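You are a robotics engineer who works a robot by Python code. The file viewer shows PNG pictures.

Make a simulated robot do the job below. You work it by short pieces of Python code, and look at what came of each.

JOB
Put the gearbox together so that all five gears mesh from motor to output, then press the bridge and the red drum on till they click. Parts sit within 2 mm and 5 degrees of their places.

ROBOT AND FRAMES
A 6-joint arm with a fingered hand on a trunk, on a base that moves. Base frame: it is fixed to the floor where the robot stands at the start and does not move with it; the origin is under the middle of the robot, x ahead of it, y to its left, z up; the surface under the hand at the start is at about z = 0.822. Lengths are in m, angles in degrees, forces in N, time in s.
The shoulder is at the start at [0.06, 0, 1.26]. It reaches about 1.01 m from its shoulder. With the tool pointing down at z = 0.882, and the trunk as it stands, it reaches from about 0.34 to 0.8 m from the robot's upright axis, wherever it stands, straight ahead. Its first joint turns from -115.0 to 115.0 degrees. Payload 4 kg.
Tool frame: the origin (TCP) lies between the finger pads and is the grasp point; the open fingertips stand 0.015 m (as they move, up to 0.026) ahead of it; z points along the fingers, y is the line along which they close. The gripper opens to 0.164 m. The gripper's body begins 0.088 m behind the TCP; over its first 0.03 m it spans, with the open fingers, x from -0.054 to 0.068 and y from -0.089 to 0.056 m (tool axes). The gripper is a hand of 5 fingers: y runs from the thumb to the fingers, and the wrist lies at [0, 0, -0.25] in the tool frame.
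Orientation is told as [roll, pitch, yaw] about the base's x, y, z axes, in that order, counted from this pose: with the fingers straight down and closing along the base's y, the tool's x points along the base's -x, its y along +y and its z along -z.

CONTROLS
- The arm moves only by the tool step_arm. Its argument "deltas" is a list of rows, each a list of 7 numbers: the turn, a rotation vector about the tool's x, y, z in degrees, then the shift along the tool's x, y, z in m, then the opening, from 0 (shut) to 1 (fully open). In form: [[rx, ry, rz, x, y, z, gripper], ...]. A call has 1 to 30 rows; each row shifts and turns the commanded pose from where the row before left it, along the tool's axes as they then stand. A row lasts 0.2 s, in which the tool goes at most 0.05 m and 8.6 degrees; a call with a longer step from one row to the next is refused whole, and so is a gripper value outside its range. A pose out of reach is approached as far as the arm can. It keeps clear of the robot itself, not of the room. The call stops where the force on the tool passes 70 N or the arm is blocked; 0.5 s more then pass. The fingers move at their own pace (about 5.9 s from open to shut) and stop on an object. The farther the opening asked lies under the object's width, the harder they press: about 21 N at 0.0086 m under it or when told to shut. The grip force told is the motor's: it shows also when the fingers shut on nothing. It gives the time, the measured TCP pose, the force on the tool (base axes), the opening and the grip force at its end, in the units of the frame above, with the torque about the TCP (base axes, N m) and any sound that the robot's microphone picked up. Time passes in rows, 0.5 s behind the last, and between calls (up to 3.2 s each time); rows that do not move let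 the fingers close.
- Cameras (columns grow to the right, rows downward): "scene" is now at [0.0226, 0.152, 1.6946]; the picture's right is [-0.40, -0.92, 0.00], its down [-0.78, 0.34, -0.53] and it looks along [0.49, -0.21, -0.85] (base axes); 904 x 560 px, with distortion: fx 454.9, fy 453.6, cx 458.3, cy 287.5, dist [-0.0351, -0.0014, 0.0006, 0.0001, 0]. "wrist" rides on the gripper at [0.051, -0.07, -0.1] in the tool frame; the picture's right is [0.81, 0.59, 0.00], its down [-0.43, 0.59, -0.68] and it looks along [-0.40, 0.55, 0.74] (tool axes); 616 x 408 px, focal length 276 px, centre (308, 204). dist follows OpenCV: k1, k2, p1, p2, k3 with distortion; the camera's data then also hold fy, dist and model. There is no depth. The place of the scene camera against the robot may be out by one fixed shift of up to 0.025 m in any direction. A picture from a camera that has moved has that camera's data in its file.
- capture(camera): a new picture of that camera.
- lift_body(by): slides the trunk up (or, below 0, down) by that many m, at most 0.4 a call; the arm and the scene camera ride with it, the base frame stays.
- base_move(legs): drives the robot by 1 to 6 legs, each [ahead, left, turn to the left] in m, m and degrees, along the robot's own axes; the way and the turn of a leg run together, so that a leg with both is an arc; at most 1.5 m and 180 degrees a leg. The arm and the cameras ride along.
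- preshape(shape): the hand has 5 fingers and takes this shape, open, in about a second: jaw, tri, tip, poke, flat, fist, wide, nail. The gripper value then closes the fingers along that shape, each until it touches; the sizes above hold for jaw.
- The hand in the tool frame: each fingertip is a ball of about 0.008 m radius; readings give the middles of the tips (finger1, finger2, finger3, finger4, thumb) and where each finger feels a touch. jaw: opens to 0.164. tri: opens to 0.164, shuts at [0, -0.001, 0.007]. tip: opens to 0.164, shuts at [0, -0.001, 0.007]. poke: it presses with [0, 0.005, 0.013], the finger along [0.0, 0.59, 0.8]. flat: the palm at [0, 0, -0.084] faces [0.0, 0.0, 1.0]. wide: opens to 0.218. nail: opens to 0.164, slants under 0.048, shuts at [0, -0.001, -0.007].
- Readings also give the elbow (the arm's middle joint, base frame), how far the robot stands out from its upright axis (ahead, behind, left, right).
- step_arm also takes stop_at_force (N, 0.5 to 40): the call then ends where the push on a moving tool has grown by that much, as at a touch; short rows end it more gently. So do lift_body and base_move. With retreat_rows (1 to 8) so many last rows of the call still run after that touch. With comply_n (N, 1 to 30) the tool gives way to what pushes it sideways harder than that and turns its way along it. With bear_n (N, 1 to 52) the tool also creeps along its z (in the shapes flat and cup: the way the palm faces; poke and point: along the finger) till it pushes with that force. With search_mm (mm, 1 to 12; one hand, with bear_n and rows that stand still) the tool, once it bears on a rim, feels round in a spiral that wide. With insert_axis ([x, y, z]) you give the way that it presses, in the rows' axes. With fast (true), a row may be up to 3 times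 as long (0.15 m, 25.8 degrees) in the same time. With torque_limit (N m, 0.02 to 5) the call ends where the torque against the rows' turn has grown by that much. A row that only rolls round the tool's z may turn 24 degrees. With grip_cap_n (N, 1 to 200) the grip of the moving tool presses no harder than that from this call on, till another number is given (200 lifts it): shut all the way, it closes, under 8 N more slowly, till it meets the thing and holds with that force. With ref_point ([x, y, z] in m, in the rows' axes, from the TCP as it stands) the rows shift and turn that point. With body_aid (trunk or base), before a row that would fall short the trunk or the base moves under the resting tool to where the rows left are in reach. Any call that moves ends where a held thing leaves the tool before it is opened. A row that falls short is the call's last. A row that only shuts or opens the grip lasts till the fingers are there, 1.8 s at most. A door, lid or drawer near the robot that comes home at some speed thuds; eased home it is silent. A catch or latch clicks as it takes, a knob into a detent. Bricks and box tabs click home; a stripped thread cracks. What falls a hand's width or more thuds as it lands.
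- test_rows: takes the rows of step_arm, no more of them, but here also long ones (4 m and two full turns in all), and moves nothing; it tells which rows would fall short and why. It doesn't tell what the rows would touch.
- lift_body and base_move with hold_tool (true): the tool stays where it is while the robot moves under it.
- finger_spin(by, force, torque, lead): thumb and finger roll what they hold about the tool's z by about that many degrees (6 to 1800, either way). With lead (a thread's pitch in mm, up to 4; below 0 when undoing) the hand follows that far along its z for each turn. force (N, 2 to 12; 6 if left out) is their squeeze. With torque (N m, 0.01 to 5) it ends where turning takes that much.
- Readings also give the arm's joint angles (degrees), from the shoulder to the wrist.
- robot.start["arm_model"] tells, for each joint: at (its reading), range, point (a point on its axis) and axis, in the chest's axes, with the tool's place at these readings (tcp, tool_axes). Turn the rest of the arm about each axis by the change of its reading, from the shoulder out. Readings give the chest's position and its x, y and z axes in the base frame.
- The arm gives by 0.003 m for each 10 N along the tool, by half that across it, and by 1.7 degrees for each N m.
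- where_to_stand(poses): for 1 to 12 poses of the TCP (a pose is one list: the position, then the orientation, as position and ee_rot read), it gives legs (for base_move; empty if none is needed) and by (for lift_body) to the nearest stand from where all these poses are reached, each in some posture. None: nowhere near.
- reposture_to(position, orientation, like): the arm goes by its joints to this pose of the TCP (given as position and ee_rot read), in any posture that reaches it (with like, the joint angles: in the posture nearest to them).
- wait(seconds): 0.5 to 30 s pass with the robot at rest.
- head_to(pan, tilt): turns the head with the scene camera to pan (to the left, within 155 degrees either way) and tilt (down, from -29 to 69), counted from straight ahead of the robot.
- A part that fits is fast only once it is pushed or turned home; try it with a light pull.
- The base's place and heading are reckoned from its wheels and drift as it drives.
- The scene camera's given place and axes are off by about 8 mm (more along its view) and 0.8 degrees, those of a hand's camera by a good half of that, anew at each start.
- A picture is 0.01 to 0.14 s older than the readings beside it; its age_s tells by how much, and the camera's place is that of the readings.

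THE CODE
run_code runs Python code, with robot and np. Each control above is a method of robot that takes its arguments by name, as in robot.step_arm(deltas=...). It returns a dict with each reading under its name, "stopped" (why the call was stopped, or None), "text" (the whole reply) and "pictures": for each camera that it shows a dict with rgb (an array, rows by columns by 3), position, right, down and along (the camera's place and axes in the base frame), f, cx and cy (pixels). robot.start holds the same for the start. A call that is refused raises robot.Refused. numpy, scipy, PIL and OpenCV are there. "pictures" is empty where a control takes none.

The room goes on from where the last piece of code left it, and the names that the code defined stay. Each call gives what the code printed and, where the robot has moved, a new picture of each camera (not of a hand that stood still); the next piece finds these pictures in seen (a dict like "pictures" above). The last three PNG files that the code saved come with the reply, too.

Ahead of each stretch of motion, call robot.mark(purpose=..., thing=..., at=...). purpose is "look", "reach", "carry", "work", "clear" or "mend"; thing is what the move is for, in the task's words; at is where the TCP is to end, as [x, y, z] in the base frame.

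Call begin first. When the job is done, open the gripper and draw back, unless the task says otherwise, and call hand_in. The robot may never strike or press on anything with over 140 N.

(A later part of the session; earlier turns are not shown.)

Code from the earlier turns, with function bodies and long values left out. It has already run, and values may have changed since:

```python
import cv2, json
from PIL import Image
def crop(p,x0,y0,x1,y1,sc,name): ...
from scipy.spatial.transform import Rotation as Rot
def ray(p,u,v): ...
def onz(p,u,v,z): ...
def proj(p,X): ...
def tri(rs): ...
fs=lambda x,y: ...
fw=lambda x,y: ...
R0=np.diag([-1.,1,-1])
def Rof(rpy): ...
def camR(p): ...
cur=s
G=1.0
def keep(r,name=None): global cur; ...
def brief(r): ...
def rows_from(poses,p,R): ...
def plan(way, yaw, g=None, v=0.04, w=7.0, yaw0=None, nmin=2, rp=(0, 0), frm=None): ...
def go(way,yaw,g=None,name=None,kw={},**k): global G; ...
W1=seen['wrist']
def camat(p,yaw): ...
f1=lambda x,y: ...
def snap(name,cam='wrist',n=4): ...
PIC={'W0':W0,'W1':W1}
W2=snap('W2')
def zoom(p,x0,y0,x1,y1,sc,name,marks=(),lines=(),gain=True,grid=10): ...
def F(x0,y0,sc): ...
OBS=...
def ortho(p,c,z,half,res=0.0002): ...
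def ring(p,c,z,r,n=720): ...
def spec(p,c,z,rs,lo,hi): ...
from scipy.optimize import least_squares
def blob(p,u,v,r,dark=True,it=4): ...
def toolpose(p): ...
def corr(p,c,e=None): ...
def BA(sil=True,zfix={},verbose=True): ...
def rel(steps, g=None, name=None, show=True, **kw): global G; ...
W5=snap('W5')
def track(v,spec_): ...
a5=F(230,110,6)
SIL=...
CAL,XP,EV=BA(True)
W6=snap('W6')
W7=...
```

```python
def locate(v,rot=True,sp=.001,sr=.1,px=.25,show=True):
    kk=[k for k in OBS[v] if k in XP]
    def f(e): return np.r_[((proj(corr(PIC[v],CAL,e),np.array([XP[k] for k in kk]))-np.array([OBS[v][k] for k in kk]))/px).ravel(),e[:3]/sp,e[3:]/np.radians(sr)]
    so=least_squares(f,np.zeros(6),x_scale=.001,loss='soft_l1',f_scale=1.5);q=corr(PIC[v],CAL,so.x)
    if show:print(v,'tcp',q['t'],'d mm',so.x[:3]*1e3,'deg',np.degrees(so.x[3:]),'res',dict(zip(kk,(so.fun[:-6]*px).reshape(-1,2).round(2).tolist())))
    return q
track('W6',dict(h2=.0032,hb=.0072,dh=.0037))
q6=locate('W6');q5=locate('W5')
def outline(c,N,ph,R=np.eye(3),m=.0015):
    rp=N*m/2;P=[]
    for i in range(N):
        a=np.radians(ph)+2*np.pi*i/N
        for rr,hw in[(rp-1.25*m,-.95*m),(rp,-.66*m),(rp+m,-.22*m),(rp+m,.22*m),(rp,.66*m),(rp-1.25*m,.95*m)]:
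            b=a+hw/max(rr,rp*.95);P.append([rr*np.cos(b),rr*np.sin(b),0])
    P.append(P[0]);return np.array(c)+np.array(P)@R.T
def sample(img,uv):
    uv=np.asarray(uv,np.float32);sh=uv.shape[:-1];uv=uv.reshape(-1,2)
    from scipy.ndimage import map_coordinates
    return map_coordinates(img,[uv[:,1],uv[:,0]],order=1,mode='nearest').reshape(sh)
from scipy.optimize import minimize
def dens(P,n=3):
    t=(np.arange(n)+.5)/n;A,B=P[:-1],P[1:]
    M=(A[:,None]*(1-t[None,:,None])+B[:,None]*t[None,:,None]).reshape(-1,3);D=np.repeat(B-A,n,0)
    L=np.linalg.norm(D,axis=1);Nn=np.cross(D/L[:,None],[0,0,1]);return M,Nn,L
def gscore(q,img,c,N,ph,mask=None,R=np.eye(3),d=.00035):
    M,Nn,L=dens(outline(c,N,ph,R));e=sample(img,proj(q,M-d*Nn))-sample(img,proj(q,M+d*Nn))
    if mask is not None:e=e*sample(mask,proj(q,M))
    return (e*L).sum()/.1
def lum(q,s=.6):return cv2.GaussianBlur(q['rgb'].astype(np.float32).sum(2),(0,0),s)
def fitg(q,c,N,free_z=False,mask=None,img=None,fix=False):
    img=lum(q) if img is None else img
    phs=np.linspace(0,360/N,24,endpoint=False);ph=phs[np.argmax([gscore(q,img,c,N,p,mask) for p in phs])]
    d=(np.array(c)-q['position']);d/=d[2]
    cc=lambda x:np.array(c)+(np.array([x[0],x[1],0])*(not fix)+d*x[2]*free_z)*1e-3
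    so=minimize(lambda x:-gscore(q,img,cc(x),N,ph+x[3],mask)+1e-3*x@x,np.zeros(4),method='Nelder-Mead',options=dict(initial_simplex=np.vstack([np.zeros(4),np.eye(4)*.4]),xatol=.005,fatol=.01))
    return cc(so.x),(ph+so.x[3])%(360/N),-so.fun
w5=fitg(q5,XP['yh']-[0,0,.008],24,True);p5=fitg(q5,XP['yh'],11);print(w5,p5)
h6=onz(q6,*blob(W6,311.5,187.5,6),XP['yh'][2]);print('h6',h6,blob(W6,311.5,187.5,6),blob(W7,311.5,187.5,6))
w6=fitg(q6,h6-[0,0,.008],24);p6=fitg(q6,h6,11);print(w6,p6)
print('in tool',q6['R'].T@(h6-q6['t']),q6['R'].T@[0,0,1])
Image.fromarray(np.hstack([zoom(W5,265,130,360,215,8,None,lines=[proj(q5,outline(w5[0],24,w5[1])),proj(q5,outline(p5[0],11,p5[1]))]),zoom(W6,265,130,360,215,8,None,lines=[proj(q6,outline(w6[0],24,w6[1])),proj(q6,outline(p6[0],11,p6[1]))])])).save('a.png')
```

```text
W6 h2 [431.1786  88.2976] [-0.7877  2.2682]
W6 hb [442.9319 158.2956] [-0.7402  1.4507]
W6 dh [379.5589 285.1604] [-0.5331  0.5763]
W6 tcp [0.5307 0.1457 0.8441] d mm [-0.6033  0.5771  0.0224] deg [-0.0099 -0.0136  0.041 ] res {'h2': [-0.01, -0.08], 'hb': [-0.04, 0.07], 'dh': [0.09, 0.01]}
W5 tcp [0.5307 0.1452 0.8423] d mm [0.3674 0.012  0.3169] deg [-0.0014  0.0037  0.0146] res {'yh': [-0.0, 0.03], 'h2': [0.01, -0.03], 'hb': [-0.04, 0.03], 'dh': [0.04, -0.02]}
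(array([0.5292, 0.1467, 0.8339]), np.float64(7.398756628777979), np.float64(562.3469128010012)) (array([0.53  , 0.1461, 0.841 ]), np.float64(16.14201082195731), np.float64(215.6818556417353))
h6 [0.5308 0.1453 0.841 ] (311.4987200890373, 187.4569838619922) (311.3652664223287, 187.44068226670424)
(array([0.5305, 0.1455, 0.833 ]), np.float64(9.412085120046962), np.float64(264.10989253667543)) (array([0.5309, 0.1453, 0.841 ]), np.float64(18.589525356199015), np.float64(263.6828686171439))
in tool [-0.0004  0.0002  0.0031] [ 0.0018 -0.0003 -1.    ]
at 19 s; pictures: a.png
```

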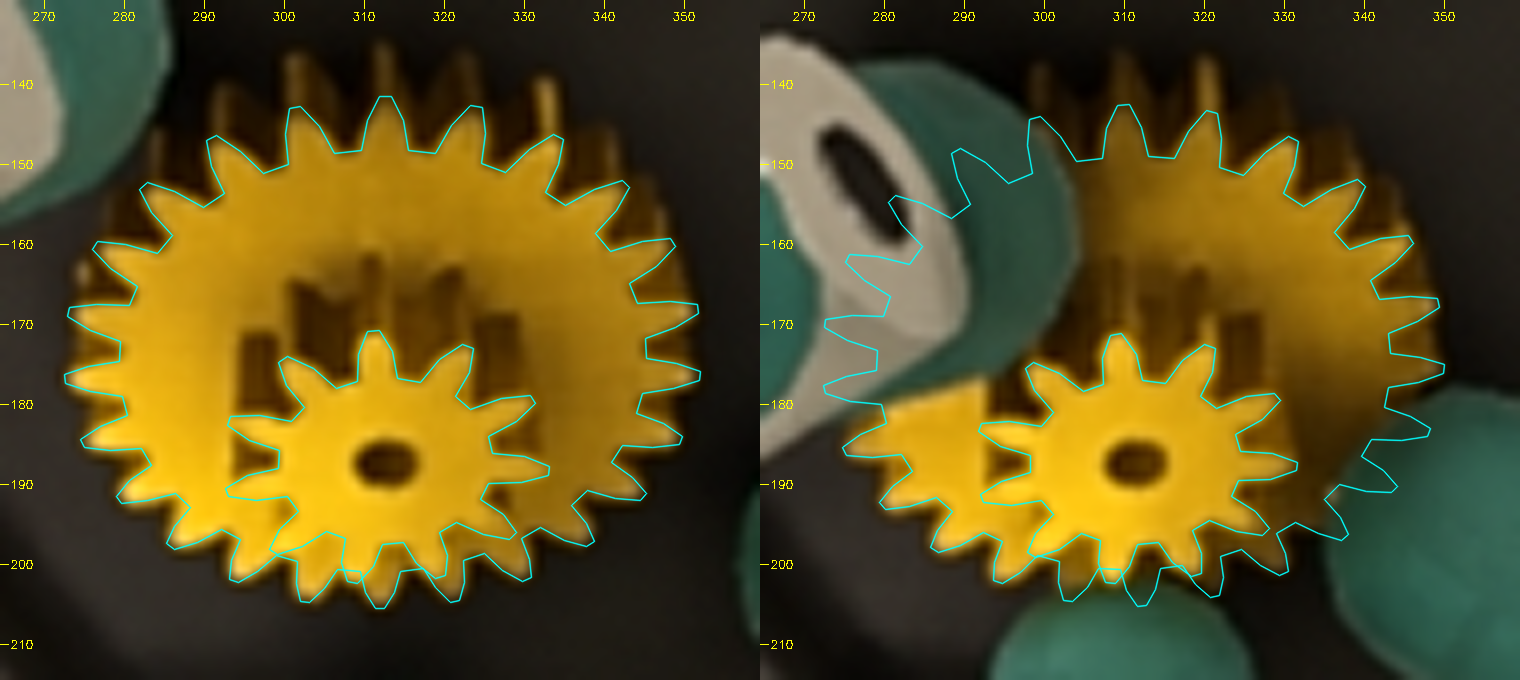

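```python
def yawof(q): return Rot.from_matrix(q['R']@R0).as_euler('xyz',degrees=True)[2]
HELD=dict(h=q6['R'].T@(h6-q6['t']),up=q6['R'].T@[0,0,1],ph=w6[1]-yawof(q6),N=24)
def needph(cp,Np,php,cw,Nw):
    th=np.degrees(np.arctan2(cw[1]-cp[1],cw[0]-cp[0]));a=(th-php)*Np/360
    return (th+180-(.5-a)*360/Nw)%(360/Nw)
q2=corr(W2,CAL,EV['W2'])
im=cv2.GaussianBlur(W2['rgb'][...,0].astype(np.float32)-W2['rgb'][...,2],(0,0),.5)
mo=fitg(q2,XP['mt']-[0,0,.0003],8,img=im);print(mo)
ph=needph(XP['mt'],8,mo[1],XP['s1t'],24);y=ph-HELD['ph'];y=y-15*round((y+98)/15);print(ph,y)
r=go([[0.525,0.12,0.945],[0.405,-0.19,0.95],[0.4024,-0.2155,0.925]],y,v=0.03)
W8=snap('W8');q=corr(W8,CAL)
GK=['s1t','s1s','s2t','s3t','s4t','s5t','mt','p1t','p1s','p1b','cA','p2t']
zoom(W8,220,80,420,230,6,'a.png',marks=proj(q,np.array([XP[k] for k in GK])));
```

```text
(array([ 0.3923, -0.1941,  0.8608]), np.float64(24.77996627138572), np.float64(50.252522423628555))
2.7180492198174875 -98.78191038558754
time: 23.9
position: [0.3993, -0.2167, 0.9267]
ee_rot: [0.2, -0.5, -98.7]
ft_force: [0.1, 0.3, 0.8]
ft_torque: [0.0, 0.01, -0.01]
finger_gap: 0.0356
finger_force: 12.2
shape: tri
fingertips: [[0.0888, -0.0289, 0.005], [0.0121, 0.0171, 0.0039], [-0.0132, 0.0162, 0.0032], [-0.0886, -0.0286, 0.0049], [-0.0004, -0.0201, 0.004]]
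touch: [-, [0.0126, 0.0136, 0.0134], [-0.0095, 0.0153, 0.0119], -, [0.0016, -0.0195, 0.0119]]
joint angles: [32.2, 31.6, 0.0, 127.2, -0.8, 20.7, -22.7]
joints allow a turn about the tool's z of: [190.0, -150.0]
at 24 s; pictures: scene, wrist, a.png
```

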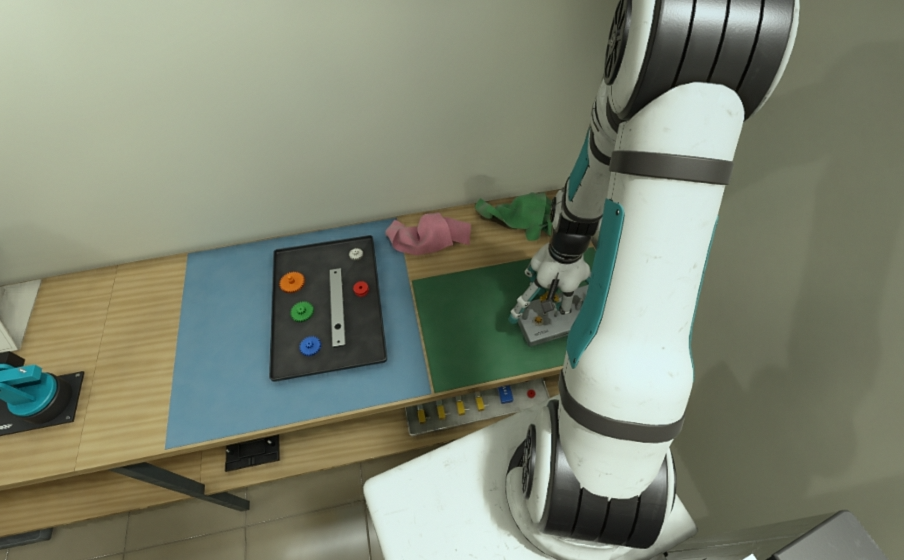

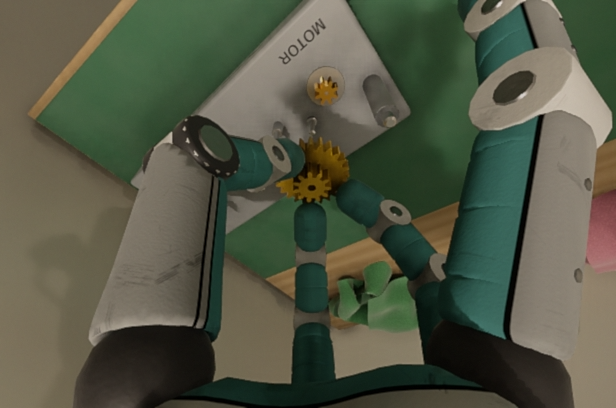

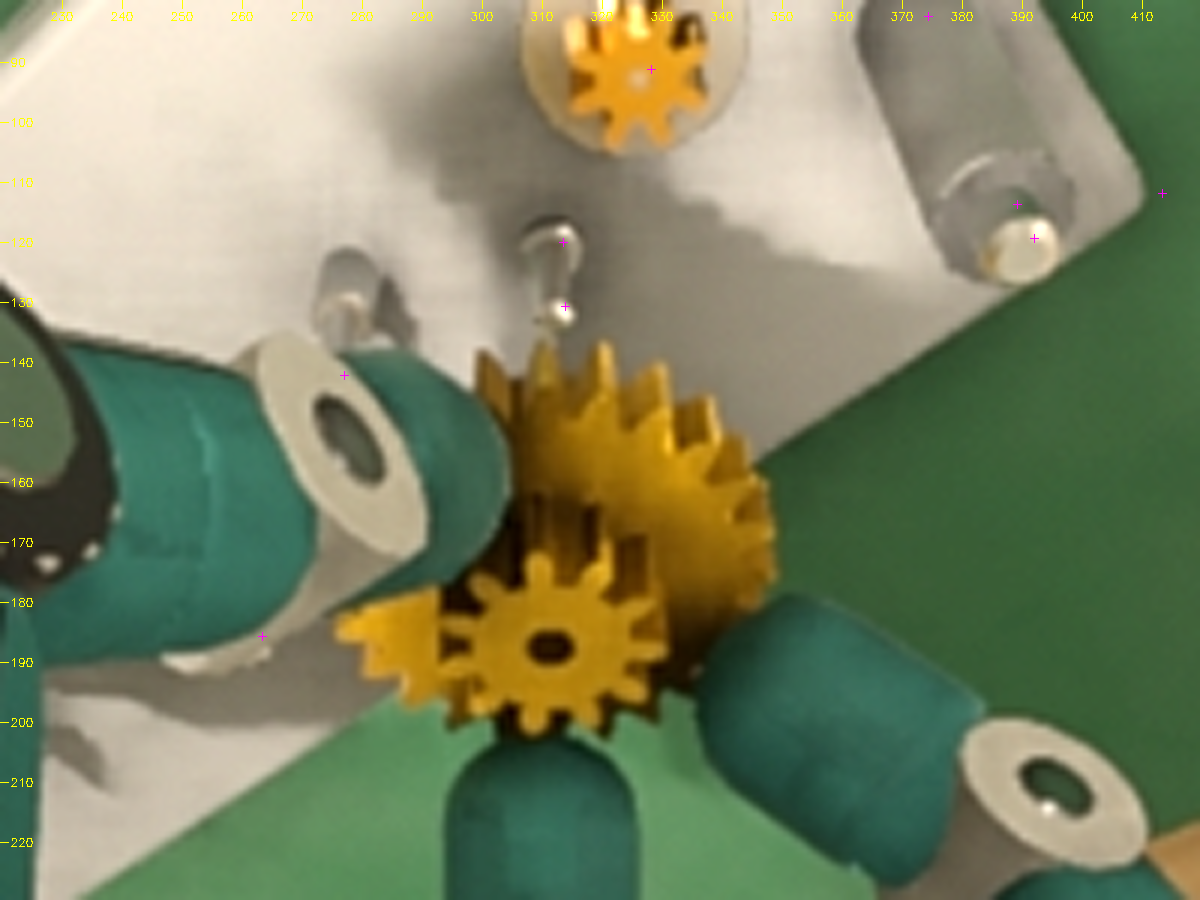

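```python
zoom(W8,265,5,420,140,7,'a.png');
def orthoI(q,img,c,half,res=.0002):
    n=int(round(2*half/res))+1;g=(np.arange(n)-(n-1)/2)*res
    Y,X=np.meshgrid(c[1]-g,c[0]-g)
    uv=proj(q,np.stack([X.ravel(),Y.ravel(),np.full(X.size,c[2])],1)).reshape(n,n,2).astype(np.float32)
    return cv2.remap(img,uv[...,0],uv[...,1],cv2.INTER_CUBIC,borderMode=cv2.BORDER_REPLICATE)
def chan(q,mode):
    a=q['rgb'].astype(np.float32)+8
    if mode=='rb':return (a[...,0]-a[...,2])/a.sum(2)
    g=np.log(a.sum(2));return g
def match(qa,qb,c,half,mode='g',srch=.004,res=.0002):
    A=orthoI(qa,chan(qa,mode),c,half+srch);B=orthoI(qb,chan(qb,mode),c,half+srch)
    if mode=='g':A=A-cv2.GaussianBlur(A,(0,0),8);B=B-cv2.GaussianBlur(B,(0,0),8)
    n=int(round(srch/res));M=cv2.matchTemplate(B,A[n:-n,n:-n].copy(),cv2.TM_CCOEFF_NORMED)
    i,j=np.unravel_index(M[1:-1,1:-1].argmax(),M[1:-1,1:-1].shape);i+=1;j+=1
    sub=lambda a,b,c_:.5*(a-c_)/(a-2*b+c_)
    di=i-n+sub(*M[i-1:i+2,j]);dj=j-n+sub(*M[i,j-1:j+2])
    return tuple(proj(qb,np.array(c)-[di*res,dj*res,0])[0]),float(M[i,j])
q2=corr(W2,CAL,EV['W2']);zb=XP['p1b'][2]
for k,uv in dict(tR=(411,16),tT=(430,13),tO=(214,56),tU=(186,63)).items():
    OBS['W2'][k]=uv;XP[k]=onz(q2,*uv,zb)
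OBS['W2']['mt']=tuple(proj(q2,mo[0])[0]);XP['mt']=mo[0]
OBS['W8']={}
for v in('W1','W8'):
    for k,h,md in[('tR',.005,'g'),('tT',.005,'g')]:
        uv,sc=match(q2,corr(PIC[v],CAL),XP[k],h,md);print(v,k,uv,sc,np.array(uv)-proj(corr(PIC[v],CAL),XP[k])[0]);OBS[v][k]=uv
def mblob(p,u,v,r=3.5):
    return blob(dict(rgb=np.repeat(p['rgb'][...,2:3],3,2)),u,v,r,dark=False)
print(mblob(W2,423.7,68.4,4),OBS['W2']['mt'],mblob(W1,*OBS['W1']['mt'],3),OBS['W1']['mt'],mblob(W8,326,92.6))
```

```text
W1 tR (np.float64(248.72055383200527), np.float64(99.86521004048736)) 0.8879837989807129 [-0.2191 -0.2801]
W1 tT (np.float64(259.4215238876296), np.float64(93.85284621157918)) 0.924065887928009 [-0.2348 -0.3303]
W8 tR (np.float64(286.4327699805286), np.float64(55.72613510061598)) 0.9740737676620483 [-2.44   1.738]
W8 tT (np.float64(301.5892515329142), np.float64(42.99669337945255)) 0.9824250936508179 [-2.4711  1.7287]
(423.8445440956651, 68.57100149476831) (np.float64(423.615639082563), np.float64(68.28907041822737)) (273.3765903307888, 127.8702290076336) (273.2916666666667, 127.95833333333334) (326.06265664160395, 92.73684210526314)
at 24 s; pictures: a.png
```

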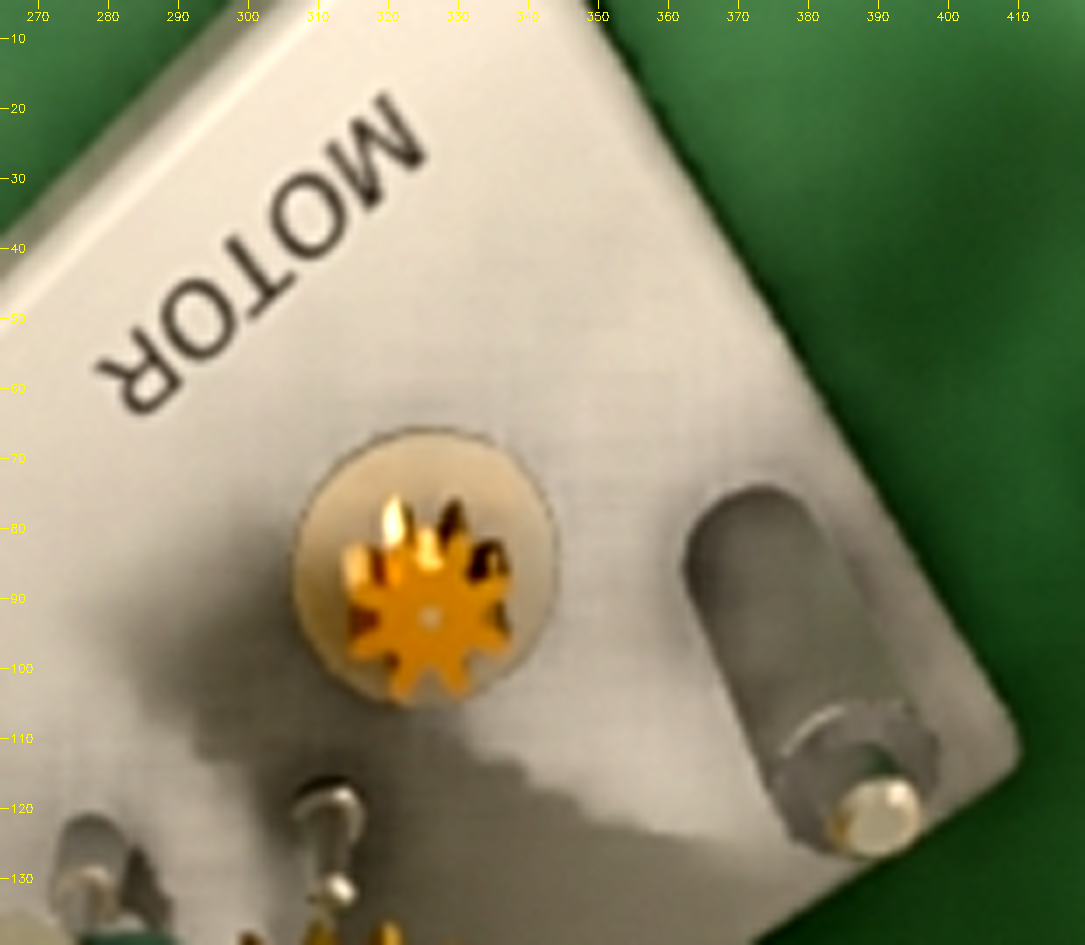

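```python
a8=F(265,5,7)
OBS['W2']['mt']=mblob(W2,423.7,68.4,4);OBS['W1']['mt']=mblob(W1,*OBS['W1']['mt'],3)
OBS['W8'].update(mt=mblob(W8,326,92.6),md=a8(426,566),p1b=a8(755,555),p1s=a8(858,780),p1t=a8(876,817),s1t=a8(331,893),s1s=a8(328,821),s1b=a8(328,809),s2b=a8(90,846))
for v in('W1','W2'):OBS[v].pop('cA',None)
XP['tM']=onz(corr(W8,CAL),318,26,zb);OBS['W8']['tM']=(318,26)
FINE={'tR','tT','tM','tO','tU','mt','h2','hb','dh','yh','h1'}
def BA(verbose=True):
    vs=list(OBS);ks=sorted({k for v in vs for k in OBS[v]})
    X0=[]
    for k in ks:
        rs=[ray(PIC[v],*OBS[v][k]) for v in vs if k in OBS[v]]
        X0.append(XP[k] if k in XP else tri(rs)[0] if len(rs)>1 else rs[0][0]+rs[0][1]*.2)
    def res(x):
        c=x[:6];E=x[6:6+6*len(vs)].reshape(-1,6);X=dict(zip(ks,x[6+6*len(vs):].reshape(-1,3)))
        o=[c[:3]/.003,c[3:]/np.radians(.4),(E[:,:3]/.0006).ravel(),(E[:,3:]/np.radians(.1)).ravel()]
        Q={}
        for v,e in zip(vs,E):
            q=Q[v]=corr(PIC[v],c,e);kk=list(OBS[v])
            if kk:o.append(((proj(q,np.array([X[k] for k in kk]))-np.array([OBS[v][k] for k in kk]))/np.array([[.12 if k in FINE else .4] for k in kk])).ravel())
        for a in ['s1','s2','s3','s4','s5','p1','p2']:
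            for b in 'sb':
                if a+b in X:o.append((X[a+'t']-X[a+b])[:2]/.00005)
            if a+'b' in X:o.append([(X[a+'b'][2]-X['p1b'][2])/.00005])
        for i in (2,3,4):
            for b in 'st':o.append([(X[f's{i-1}{b}'][2]+X[f's{i+1}{b}'][2]-2*X[f's{i}{b}'][2])/.0002])
        o.append([(X[k][2]-X['h2'][2])/.0001 for k in('hb','bc1','bc2')])
        o.append([(X[k][2]-X['p1b'][2]-.0001)/.0001 for k in ks if k[0]=='t'])
        o.append((X['md']-X['mt'])[:2]/.00005)
        o.append([(X['p1s'][2]-X['p2s'][2])/.00005,(X['p1t'][2]-X['p2t'][2])/.00005])
        for v,i,uv in SIL:
            q=Q[v];a,d=ray(q,*uv);o.append([(np.linalg.norm(np.cross(q['t']+q['R']@PIC[v]['tips'][i]-a,d))-.008)/.001])
        return np.concatenate(o)
    sol=least_squares(res,np.r_[CAL,np.zeros(6*len(vs)),np.ravel(X0)],x_scale=.001,loss='soft_l1',f_scale=2,max_nfev=30)
    x=sol.x;sd=np.sqrt(np.diag(np.linalg.pinv(sol.jac.T@sol.jac)))
    print('cal mm',x[:3]*1e3,'+-',sd[:3]*1e3,'deg',np.degrees(x[3:6]),'+-',np.degrees(sd[3:6]),'rms',np.sqrt(np.mean(sol.fun**2)))
    X=dict(zip(ks,x[6+6*len(vs):].reshape(-1,3)))
    if verbose:
        for k in ks:print(k,X[k],end='; ')
        print()
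    return x[:6],X,dict(zip(vs,x[6:6+6*len(vs)].reshape(-1,6)))
CAL,XP,EV=BA()
v=np.array([XP[k][:2] for k in['mt','s1t','s2t','s3t','s4t','s5t']]);print(np.linalg.norm(np.diff(v,axis=0),axis=1)*1e3)
q6=locate('W6');h6=onz(q6,*blob(W6,311.5,187.5,6),XP['yh'][2]);HELD['h']=q6['R'].T@(h6-q6['t']);print(HELD,blob(W8,311.5,187.5,6))
q8=locate('W8')
def bore(q,depth=.0135): return q['t']+q['R']@(HELD['h']-HELD['up']*depth)
print(bore(q8),XP['s1t']-bore(q8),q8['R']@HELD['up'])
```

```text
cal mm [-3.9003  0.1637 -1.0791] +- [0.566  0.705  0.8524] deg [-0.166   0.3885 -0.0233] +- [0.117  0.1712 0.2083] rms 0.5341306740581785
bc1 [0.514  0.1982 0.8326]; bc2 [0.5199 0.2239 0.8326]; cB [ 0.4044 -0.342   0.8925]; dh [0.6344 0.1274 0.8391]; h2 [0.5258 0.2093 0.8326]; hb [0.5616 0.2014 0.8326]; md [ 0.3919 -0.1941  0.8511]; mt [ 0.3919 -0.1941  0.8619]; p1b [ 0.411  -0.1726  0.8518]; p1s [ 0.411  -0.1726  0.8949]; p1t [ 0.411  -0.1726  0.9009]; p2b [ 0.395  -0.3532  0.8518]; p2s [ 0.395  -0.3532  0.8949]; p2t [ 0.395  -0.3532  0.9009]; s1b [ 0.4019 -0.2157  0.8518]; s1s [ 0.4019 -0.2156  0.8542]; s1t [ 0.4019 -0.2156  0.8682]; s2b [ 0.3886 -0.2347  0.8518]; s2s [ 0.3886 -0.2347  0.8623]; s2t [ 0.3886 -0.2347  0.8761]; s3b [ 0.4013 -0.2618  0.8518]; s3s [ 0.4013 -0.2618  0.8703]; s3t [ 0.4013 -0.2618  0.884 ]; s4b [ 0.3841 -0.2861  0.8518]; s4s [ 0.3841 -0.2861  0.8783]; s4t [ 0.3841 -0.2861  0.892 ]; s5b [ 0.3982 -0.3162  0.8518]; s5s [ 0.3982 -0.3162  0.8863]; s5t [ 0.3982 -0.3162  0.8999]; tM [ 0.3656 -0.1757  0.8519]; tO [ 0.351  -0.3206  0.8519]; tR [ 0.3635 -0.1985  0.8519]; tT [ 0.3651 -0.1877  0.8519]; tU [ 0.3497 -0.3401  0.8519]; wh [0.7379 0.1104 0.8403]; yh [0.5302 0.146  0.8407]; 
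[23.7252 23.2215 29.9305 29.825  33.1891]
W6 tcp [0.5308 0.1456 0.8441] d mm [-0.489   0.4429  0.0511] deg [-0.0123 -0.0145  0.0368] res {'h2': [-0.01, -0.05], 'hb': [-0.03, 0.03], 'dh': [0.08, 0.03]}
{'h': array([-0.0004,  0.0002,  0.0034]), 'up': array([ 0.0018, -0.0003, -1.    ]), 'ph': np.float64(101.49995960540502), 'N': 24} (311.3066208234153, 187.47029004672484)
W8 tcp [ 0.4015 -0.2157  0.9254] d mm [ 0.3078  0.8419 -1.042 ] deg [ 0.0162 -0.0237 -0.0181] res {'tR': [0.02, -0.04], 'tT': [0.04, -0.06], 'mt': [0.04, 0.01], 'md': [-0.15, 0.44], 'p1b': [-0.03, 0.03], 'p1s': [-0.04, -0.24], 'p1t': [0.01, 0.13], 's1t': [-0.18, 0.1], 's1s': [0.04, -0.06], 's1b': [0.0, -0.05], 's2b': [0.25, -0.09], 'tM': [0.04, -0.06]}
[ 0.4016 -0.2163  0.9085] [ 0.0003  0.0007 -0.0403] [-0.0025  0.0107  0.9999]
at 24 s; pictures: none, as the robot has not moved
```

```python
def servo(q,d,rv=(0,0,0),n=None,g=None,v=0.012,show=True,lead=True,**kw):
    # relative move from the commanded pose: shift d and turn rv (deg), base axes; sideways part is done first
    global G
    G=G if g is None else g
    d=np.array(d,float);rv=np.array(rv,float)
    n=n or int(max(1,np.ceil(np.linalg.norm(d)/v),np.ceil(np.linalg.norm(rv)/5)))
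    if n>=3:n+=1
    wt=np.ones(n)
    if n>=4:wt[0]=.6;wt[-1]=.4
    t=np.cumsum(wt)/wt.sum();R=q['R'];poses=[]
    for a in t:
        b=min(1,a*1.3) if lead and n>=4 else a
        poses.append((d*[b,b,a],Rot.from_rotvec(rv*b,degrees=True).as_matrix()@R,G))
    r=keep(robot.step_arm(deltas=rows_from(poses,np.zeros(3),R),**kw))
    if show:short(r)
    return r
def short(r):
    print(' | '.join(l for l in r['text'].split('\n') if not l.startswith(('elbow','trunk','robot x','stands','chest','head','fingertips','shape','joints allow','touch'))))
def level(q):
    u=q['R']@HELD['up'];return np.degrees(np.cross(u,[0,0,1]))
def gb(v,keys=('tR','tT','tM'),mt=True,extra={}):
    q=corr(PIC[v],CAL);o={}
    for k in keys:
        ref='W2' if k in('tO','tU') else 'W8'
        uv,sc=match(corr(PIC[ref],CAL,EV[ref]),q,XP[k],.005)
        if sc>.8 and 10<uv[1]<398:o[k]=uv
        else:print('no',k,round(sc,2))
    OBS[v]=o;o.update(extra)
    if mt:
        q=locate(v,show=False);o['mt']=mblob(PIC[v],*proj(q,XP['mt'])[0],4.5)
    return locate(v)
d=XP['s1t']-bore(q8);d[2]+=.003
servo(q8,d,level(q8))
W9=snap('W9');q9=gb('W9');print(XP['s1t']-bore(q9),level(q9),yawof(q9))
zoom(W9,220,70,440,230,5,'a.png',marks=proj(q9,np.array([XP[k] for k in GK if k in XP])));
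```

```text
time: 25.4 | position: [0.403, -0.2134, 0.8879] | ee_rot: [-0.3, 0.2, -98.7] | ft_force: [-0.1, -0.7, -0.7] | ft_torque: [0.0, -0.02, 0.01] | finger_gap: 0.0356 | finger_force: 12.2 | joint angles: [32.3, 37.9, 0.0, 125.0, 0.3, 17.4, -23.9]
W9 tcp [ 0.4022 -0.2151  0.8888] d mm [0.5181 1.0465 1.2639] deg [ 0.0141 -0.0024 -0.0185] res {'tR': [0.02, -0.07], 'tT': [0.02, -0.05], 'tM': [-0.03, -0.04], 'mt': [0.01, 0.21]}
[-0.0003 -0.0001 -0.0037] [-0.0637 -0.3053  0.    ] -98.69491149753429
at 25 s; pictures: scene, wrist, a.png
```

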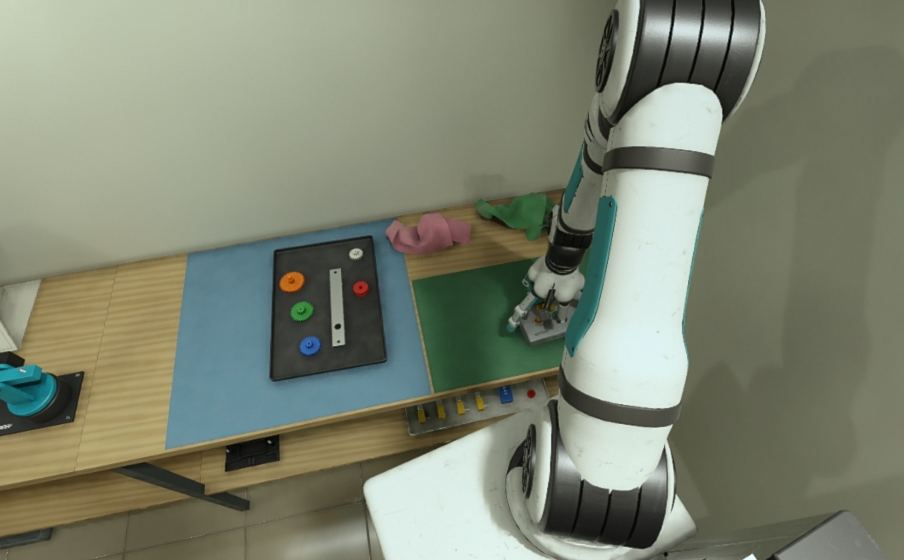

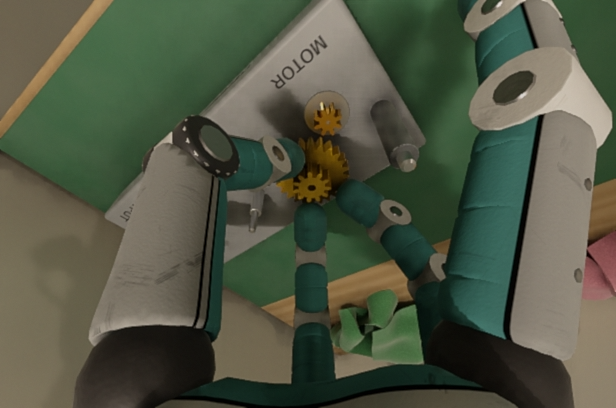

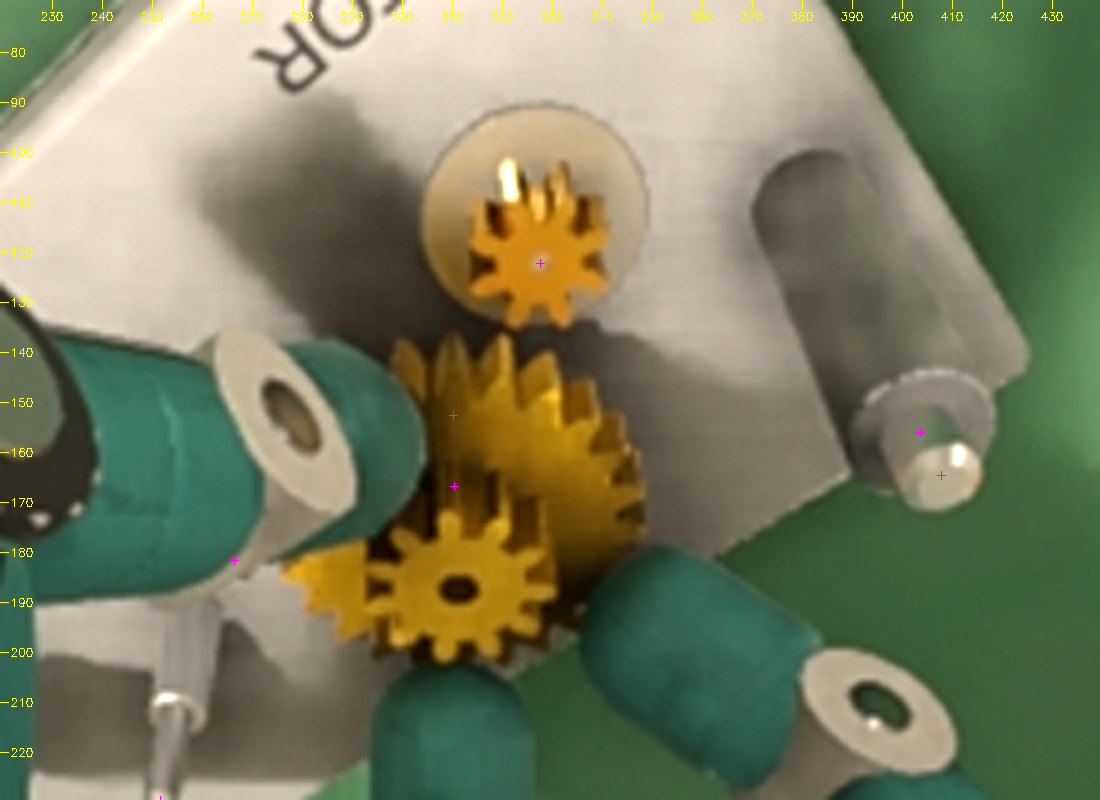

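```python
r=rel([(-.0001,0,-.0012)]*2+[(0,0,-.001)]*18,stop_at_force=3,show=False);short(r)
W10=snap('W10');q=gb('W10',mt=False);print(XP['s1s']-bore(q),level(q),yawof(q),blob(W10,311.5,187.5,6))
zoom(W10,250,100,390,230,7,'a.png');
```

```text
time: 26.5 | position: [0.4014, -0.2143, 0.8869] | ee_rot: [-0.3, 0.2, -98.7] | ft_force: [-0.3, -0.7, -0.9] | ft_torque: [-0.01, 0.0, 0.0] | finger_gap: 0.0356 | finger_force: 12.1 | joint angles: [32.2, 38.1, 0.0, 125.0, 0.2, 17.3, -23.7] | stopped in row 3: the force on the tool changed by as much as was asked; the commanded pose now lies on the row's line, as far along as the tool got
W10 tcp [ 0.4023 -0.215   0.8877] d mm [ 1.0334 -0.5447 -0.1456] deg [-0.0016 -0.0065 -0.0035] res {'tR': [0.04, -0.04], 'tT': [0.02, -0.01], 'tM': [-0.04, 0.07]}
[-0.0004 -0.0003 -0.0166] [-0.1279 -0.2504  0.    ] -98.71110373925478 (310.84638272549523, 187.48418770721753)
at 26 s; pictures: scene, wrist, a.png
```

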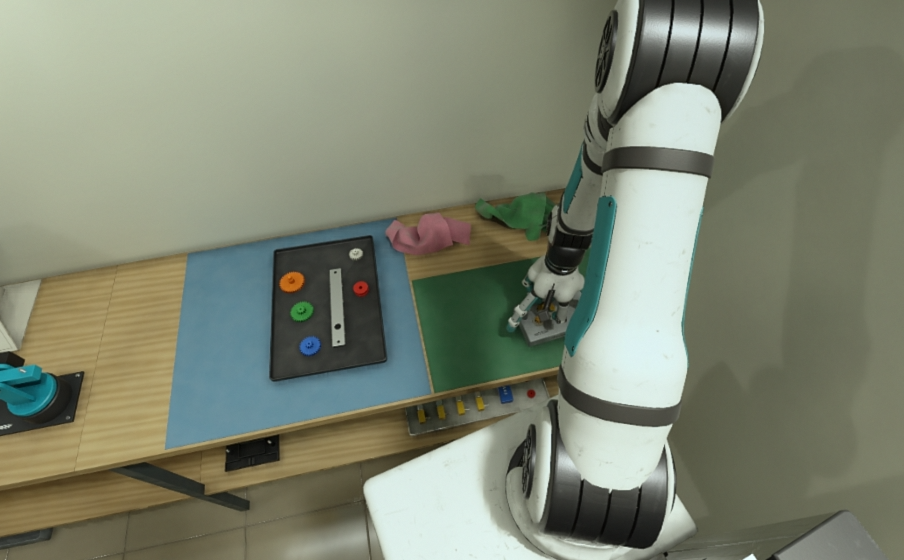

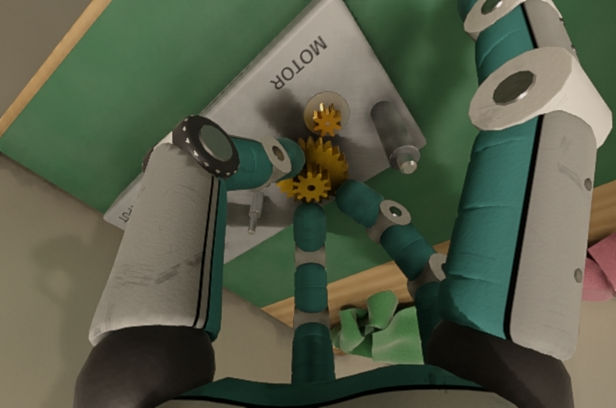

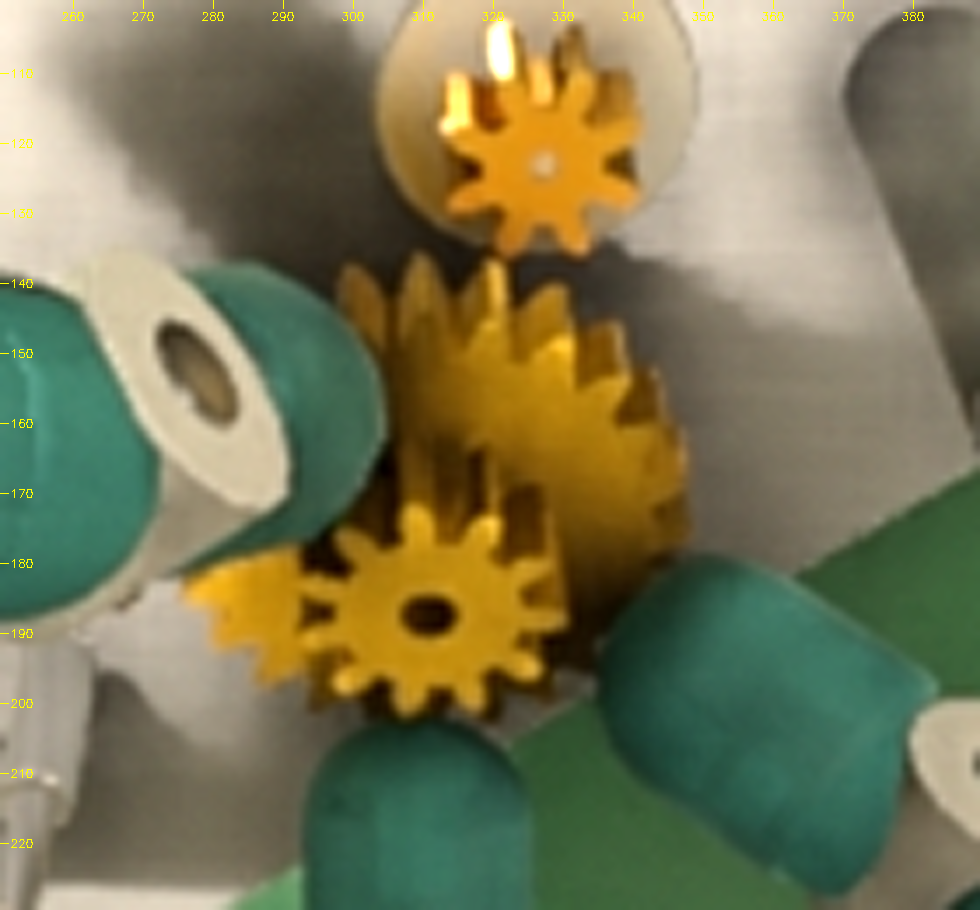

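```python
for v in('W6','W7','W8','W9','W10'):print(v,blob(PIC[v],311.5,187.5,6))
print(cur['text'])
Image.fromarray(np.hstack([zoom(PIC[v],265,125,360,215,6,None) for v in('W8','W9','W10')])).save('a.png')
q10=q
Image.fromarray(np.hstack([zoom(W10,235,185,275,245,14,None,marks=proj(q10,np.array([XP[k] for k in('s5t','s5s','s4t','s3t')]))),zoom(W8,295,95,335,155,14,None,marks=proj(q8,np.array([XP[k] for k in('s1t','s1s')]))),zoom(W2,260,75,300,135,14,None,marks=proj(corr(W2,CAL,EV['W2']),np.array([XP[k] for k in('s4t','s4s')])))])).save('b.png')
```

```text
W6 (311.4987200890373, 187.4569838619922)
W7 (311.3652664223287, 187.44068226670424)
W8 (311.3066208234153, 187.47029004672484)
W9 (311.27625395197805, 187.45338802016576)
W10 (310.84638272549523, 187.48418770721753)
time: 26.5
position: [0.4014, -0.2143, 0.8869]
ee_rot: [-0.3, 0.2, -98.7]
ft_force: [-0.3, -0.7, -0.9]
ft_torque: [-0.01, 0.0, 0.0]
finger_gap: 0.0356
finger_force: 12.1
shape: tri
fingertips: [[0.0888, -0.0289, 0.005], [0.0117, 0.0176, 0.0037], [-0.0132, 0.0162, 0.0032], [-0.0886, -0.0286, 0.0049], [-0.0004, -0.0201, 0.004]]
touch: [-, [0.0125, 0.0138, 0.013], [-0.0111, 0.0147, 0.0114], -, [0.0022, -0.0198, 0.0132]]
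joint angles: [32.2, 38.1, 0.0, 125.0, 0.2, 17.3, -23.7]
elbow: [0.2695, -0.1341, 1.5106]
joints allow a turn about the tool's z of: [200.0, -150.0]
trunk travel left (down, up): [-0.788, 0.202]
robot x, y, heading: [0.0029, 0.0013, -0.2]
stands out: [0.465, 0.308, 0.308, 0.309]
chest position: [0.0013, -0.0008, 1.2592]
chest axes: [[1.0, 0.0, -0.0011], [0.0, 1.0, 0.0002], [0.0011, -0.0002, 1.0]]
head pan, tilt: [-23.5, 57.9]
stopped in row 3: the force on the tool changed by as much as was asked; the commanded pose now lies on the row's line, as far along as the tool got
at 26 s; pictures: a.png, b.png
```

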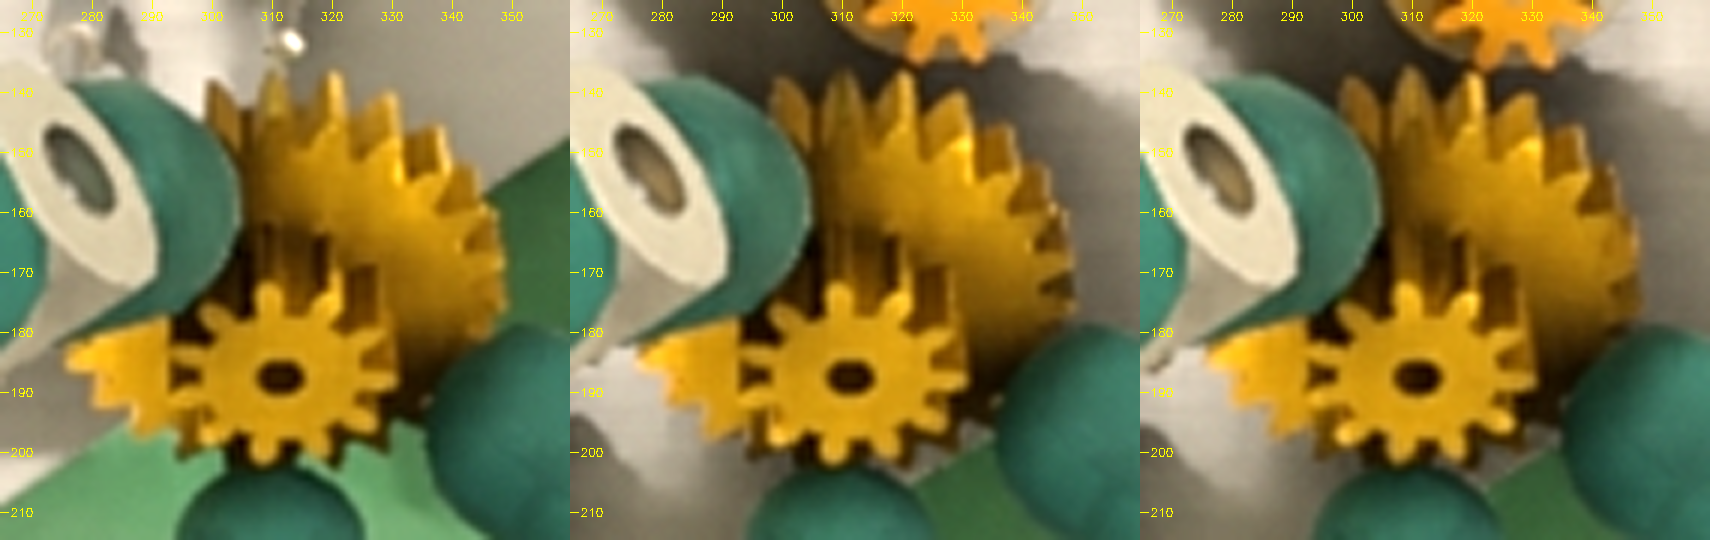

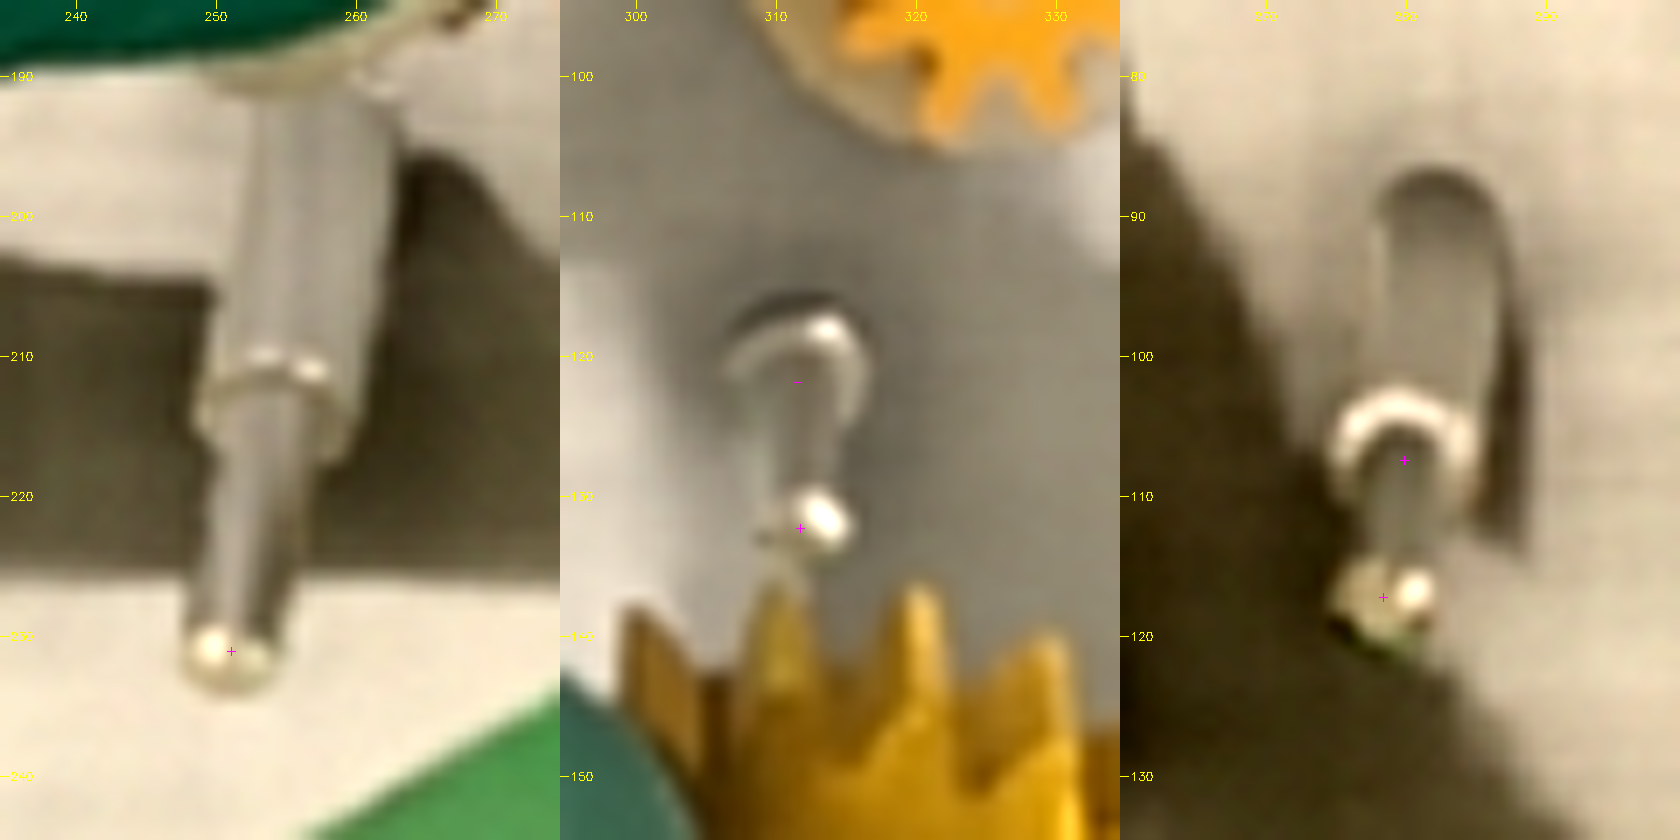

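```python
r=rel([(0,0,-.001)]*19,stop_at_force=5,show=False);short(r)
W11=snap('W11');q=gb('W11',mt=False);print(XP['s1s']-bore(q),level(q),yawof(q),blob(W11,311.5,187.5,6))
zoom(W11,250,100,390,230,7,'a.png');
```

```text
time: 30.3 | position: [0.4011, -0.214, 0.8735] | ee_rot: [-0.3, 0.5, -98.7] | ft_force: [-0.2, -1.4, -0.1] | ft_torque: [-0.02, 0.03, 0.02] | finger_gap: 0.0356 | finger_force: 12.4 | joint angles: [32.4, 40.4, 0.0, 124.1, 1.8, 16.0, -25.5] | stopped in row 16: the force on the tool changed by as much as was asked; the commanded pose now lies on the row's line, as far along as the tool got
W11 tcp [ 0.4022 -0.215   0.8738] d mm [ 0.4673 -0.3153 -0.6162] deg [-0.0007 -0.0057 -0.0003] res {'tR': [0.08, -0.06], 'tT': [0.02, -0.01], 'tM': [-0.08, 0.07]}
[-0.0004 -0.0004 -0.0027] [-0.5202 -0.1828  0.    ] -98.69368730086975 (311.16322489391797, 189.09929278642153)
at 30 s; pictures: scene, wrist, a.png
```

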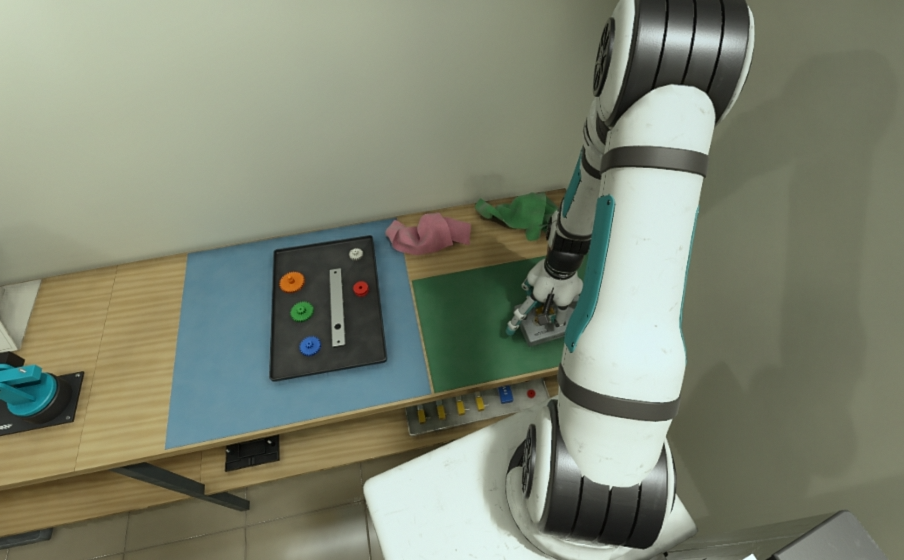

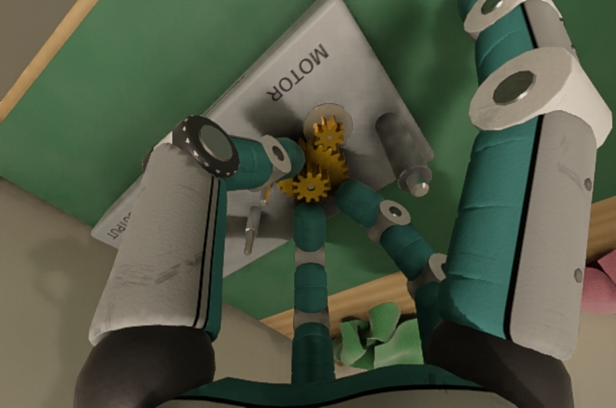

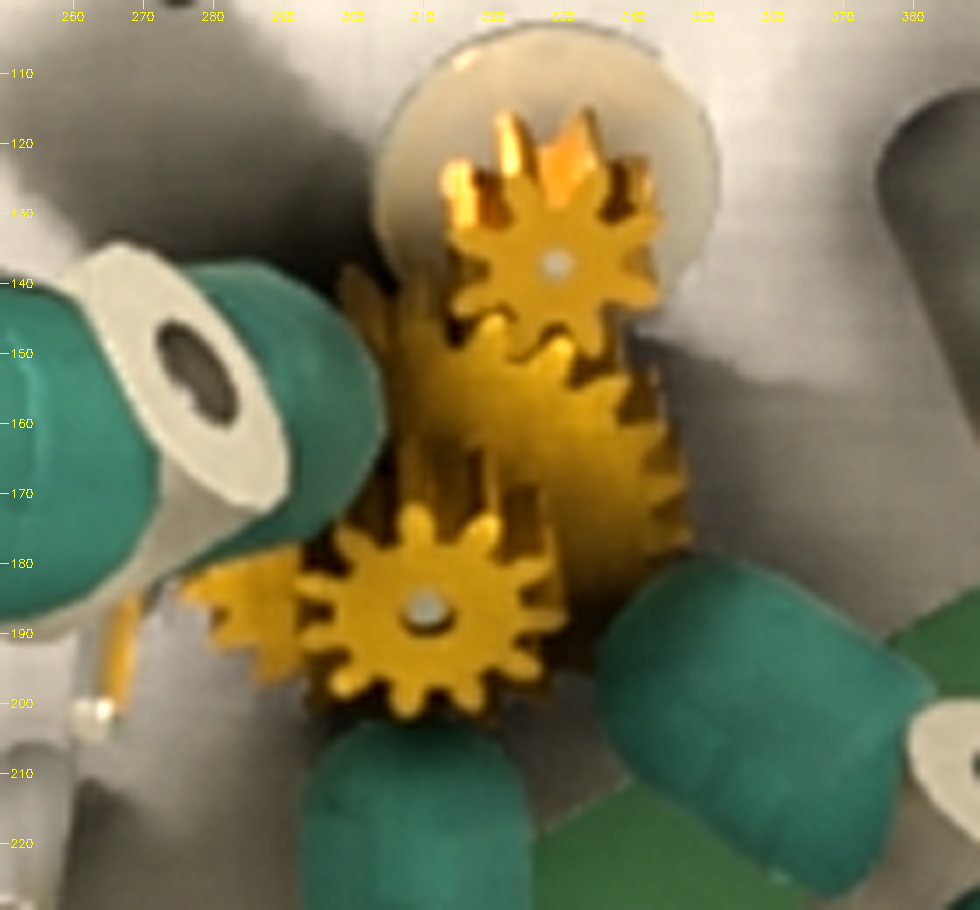

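```python
robot.mark(purpose='work',thing='yellow gear',at=[0.402,-0.215,0.872])
r=rel([(0,0,0)]*4,bear_n=4,show=False);short(r)
W12=snap('W12');q=gb('W12',mt=False);print(XP['s1s']-bore(q),level(q),yawof(q))
Image.fromarray(np.hstack([zoom(PIC[v],265,115,360,215,8,None) for v in('W11','W12')])).save('a.png')
```

```text
time: 31.2 | position: [0.4011, -0.214, 0.8734] | ee_rot: [-0.2, 0.5, -98.7] | ft_force: [-0.8, -1.2, 2.8] | mean force: [-0.92, -0.83, 3.43] | ft_torque: [-0.03, 0.01, -0.02] | finger_gap: 0.0357 | finger_force: 11.9 | joint angles: [32.4, 40.4, 0.0, 124.0, 1.8, 15.9, -25.4]
W12 tcp [ 0.4023 -0.215   0.8737] d mm [ 0.4529 -0.3659 -0.6711] deg [-0.0002 -0.006  -0.0033] res {'tR': [0.07, -0.08], 'tT': [0.01, -0.03], 'tM': [-0.07, 0.09]}
[-0.0004 -0.0004 -0.0026] [-0.4942 -0.154   0.    ] -98.70288856188253
at 31 s; pictures: scene, wrist, a.png
```

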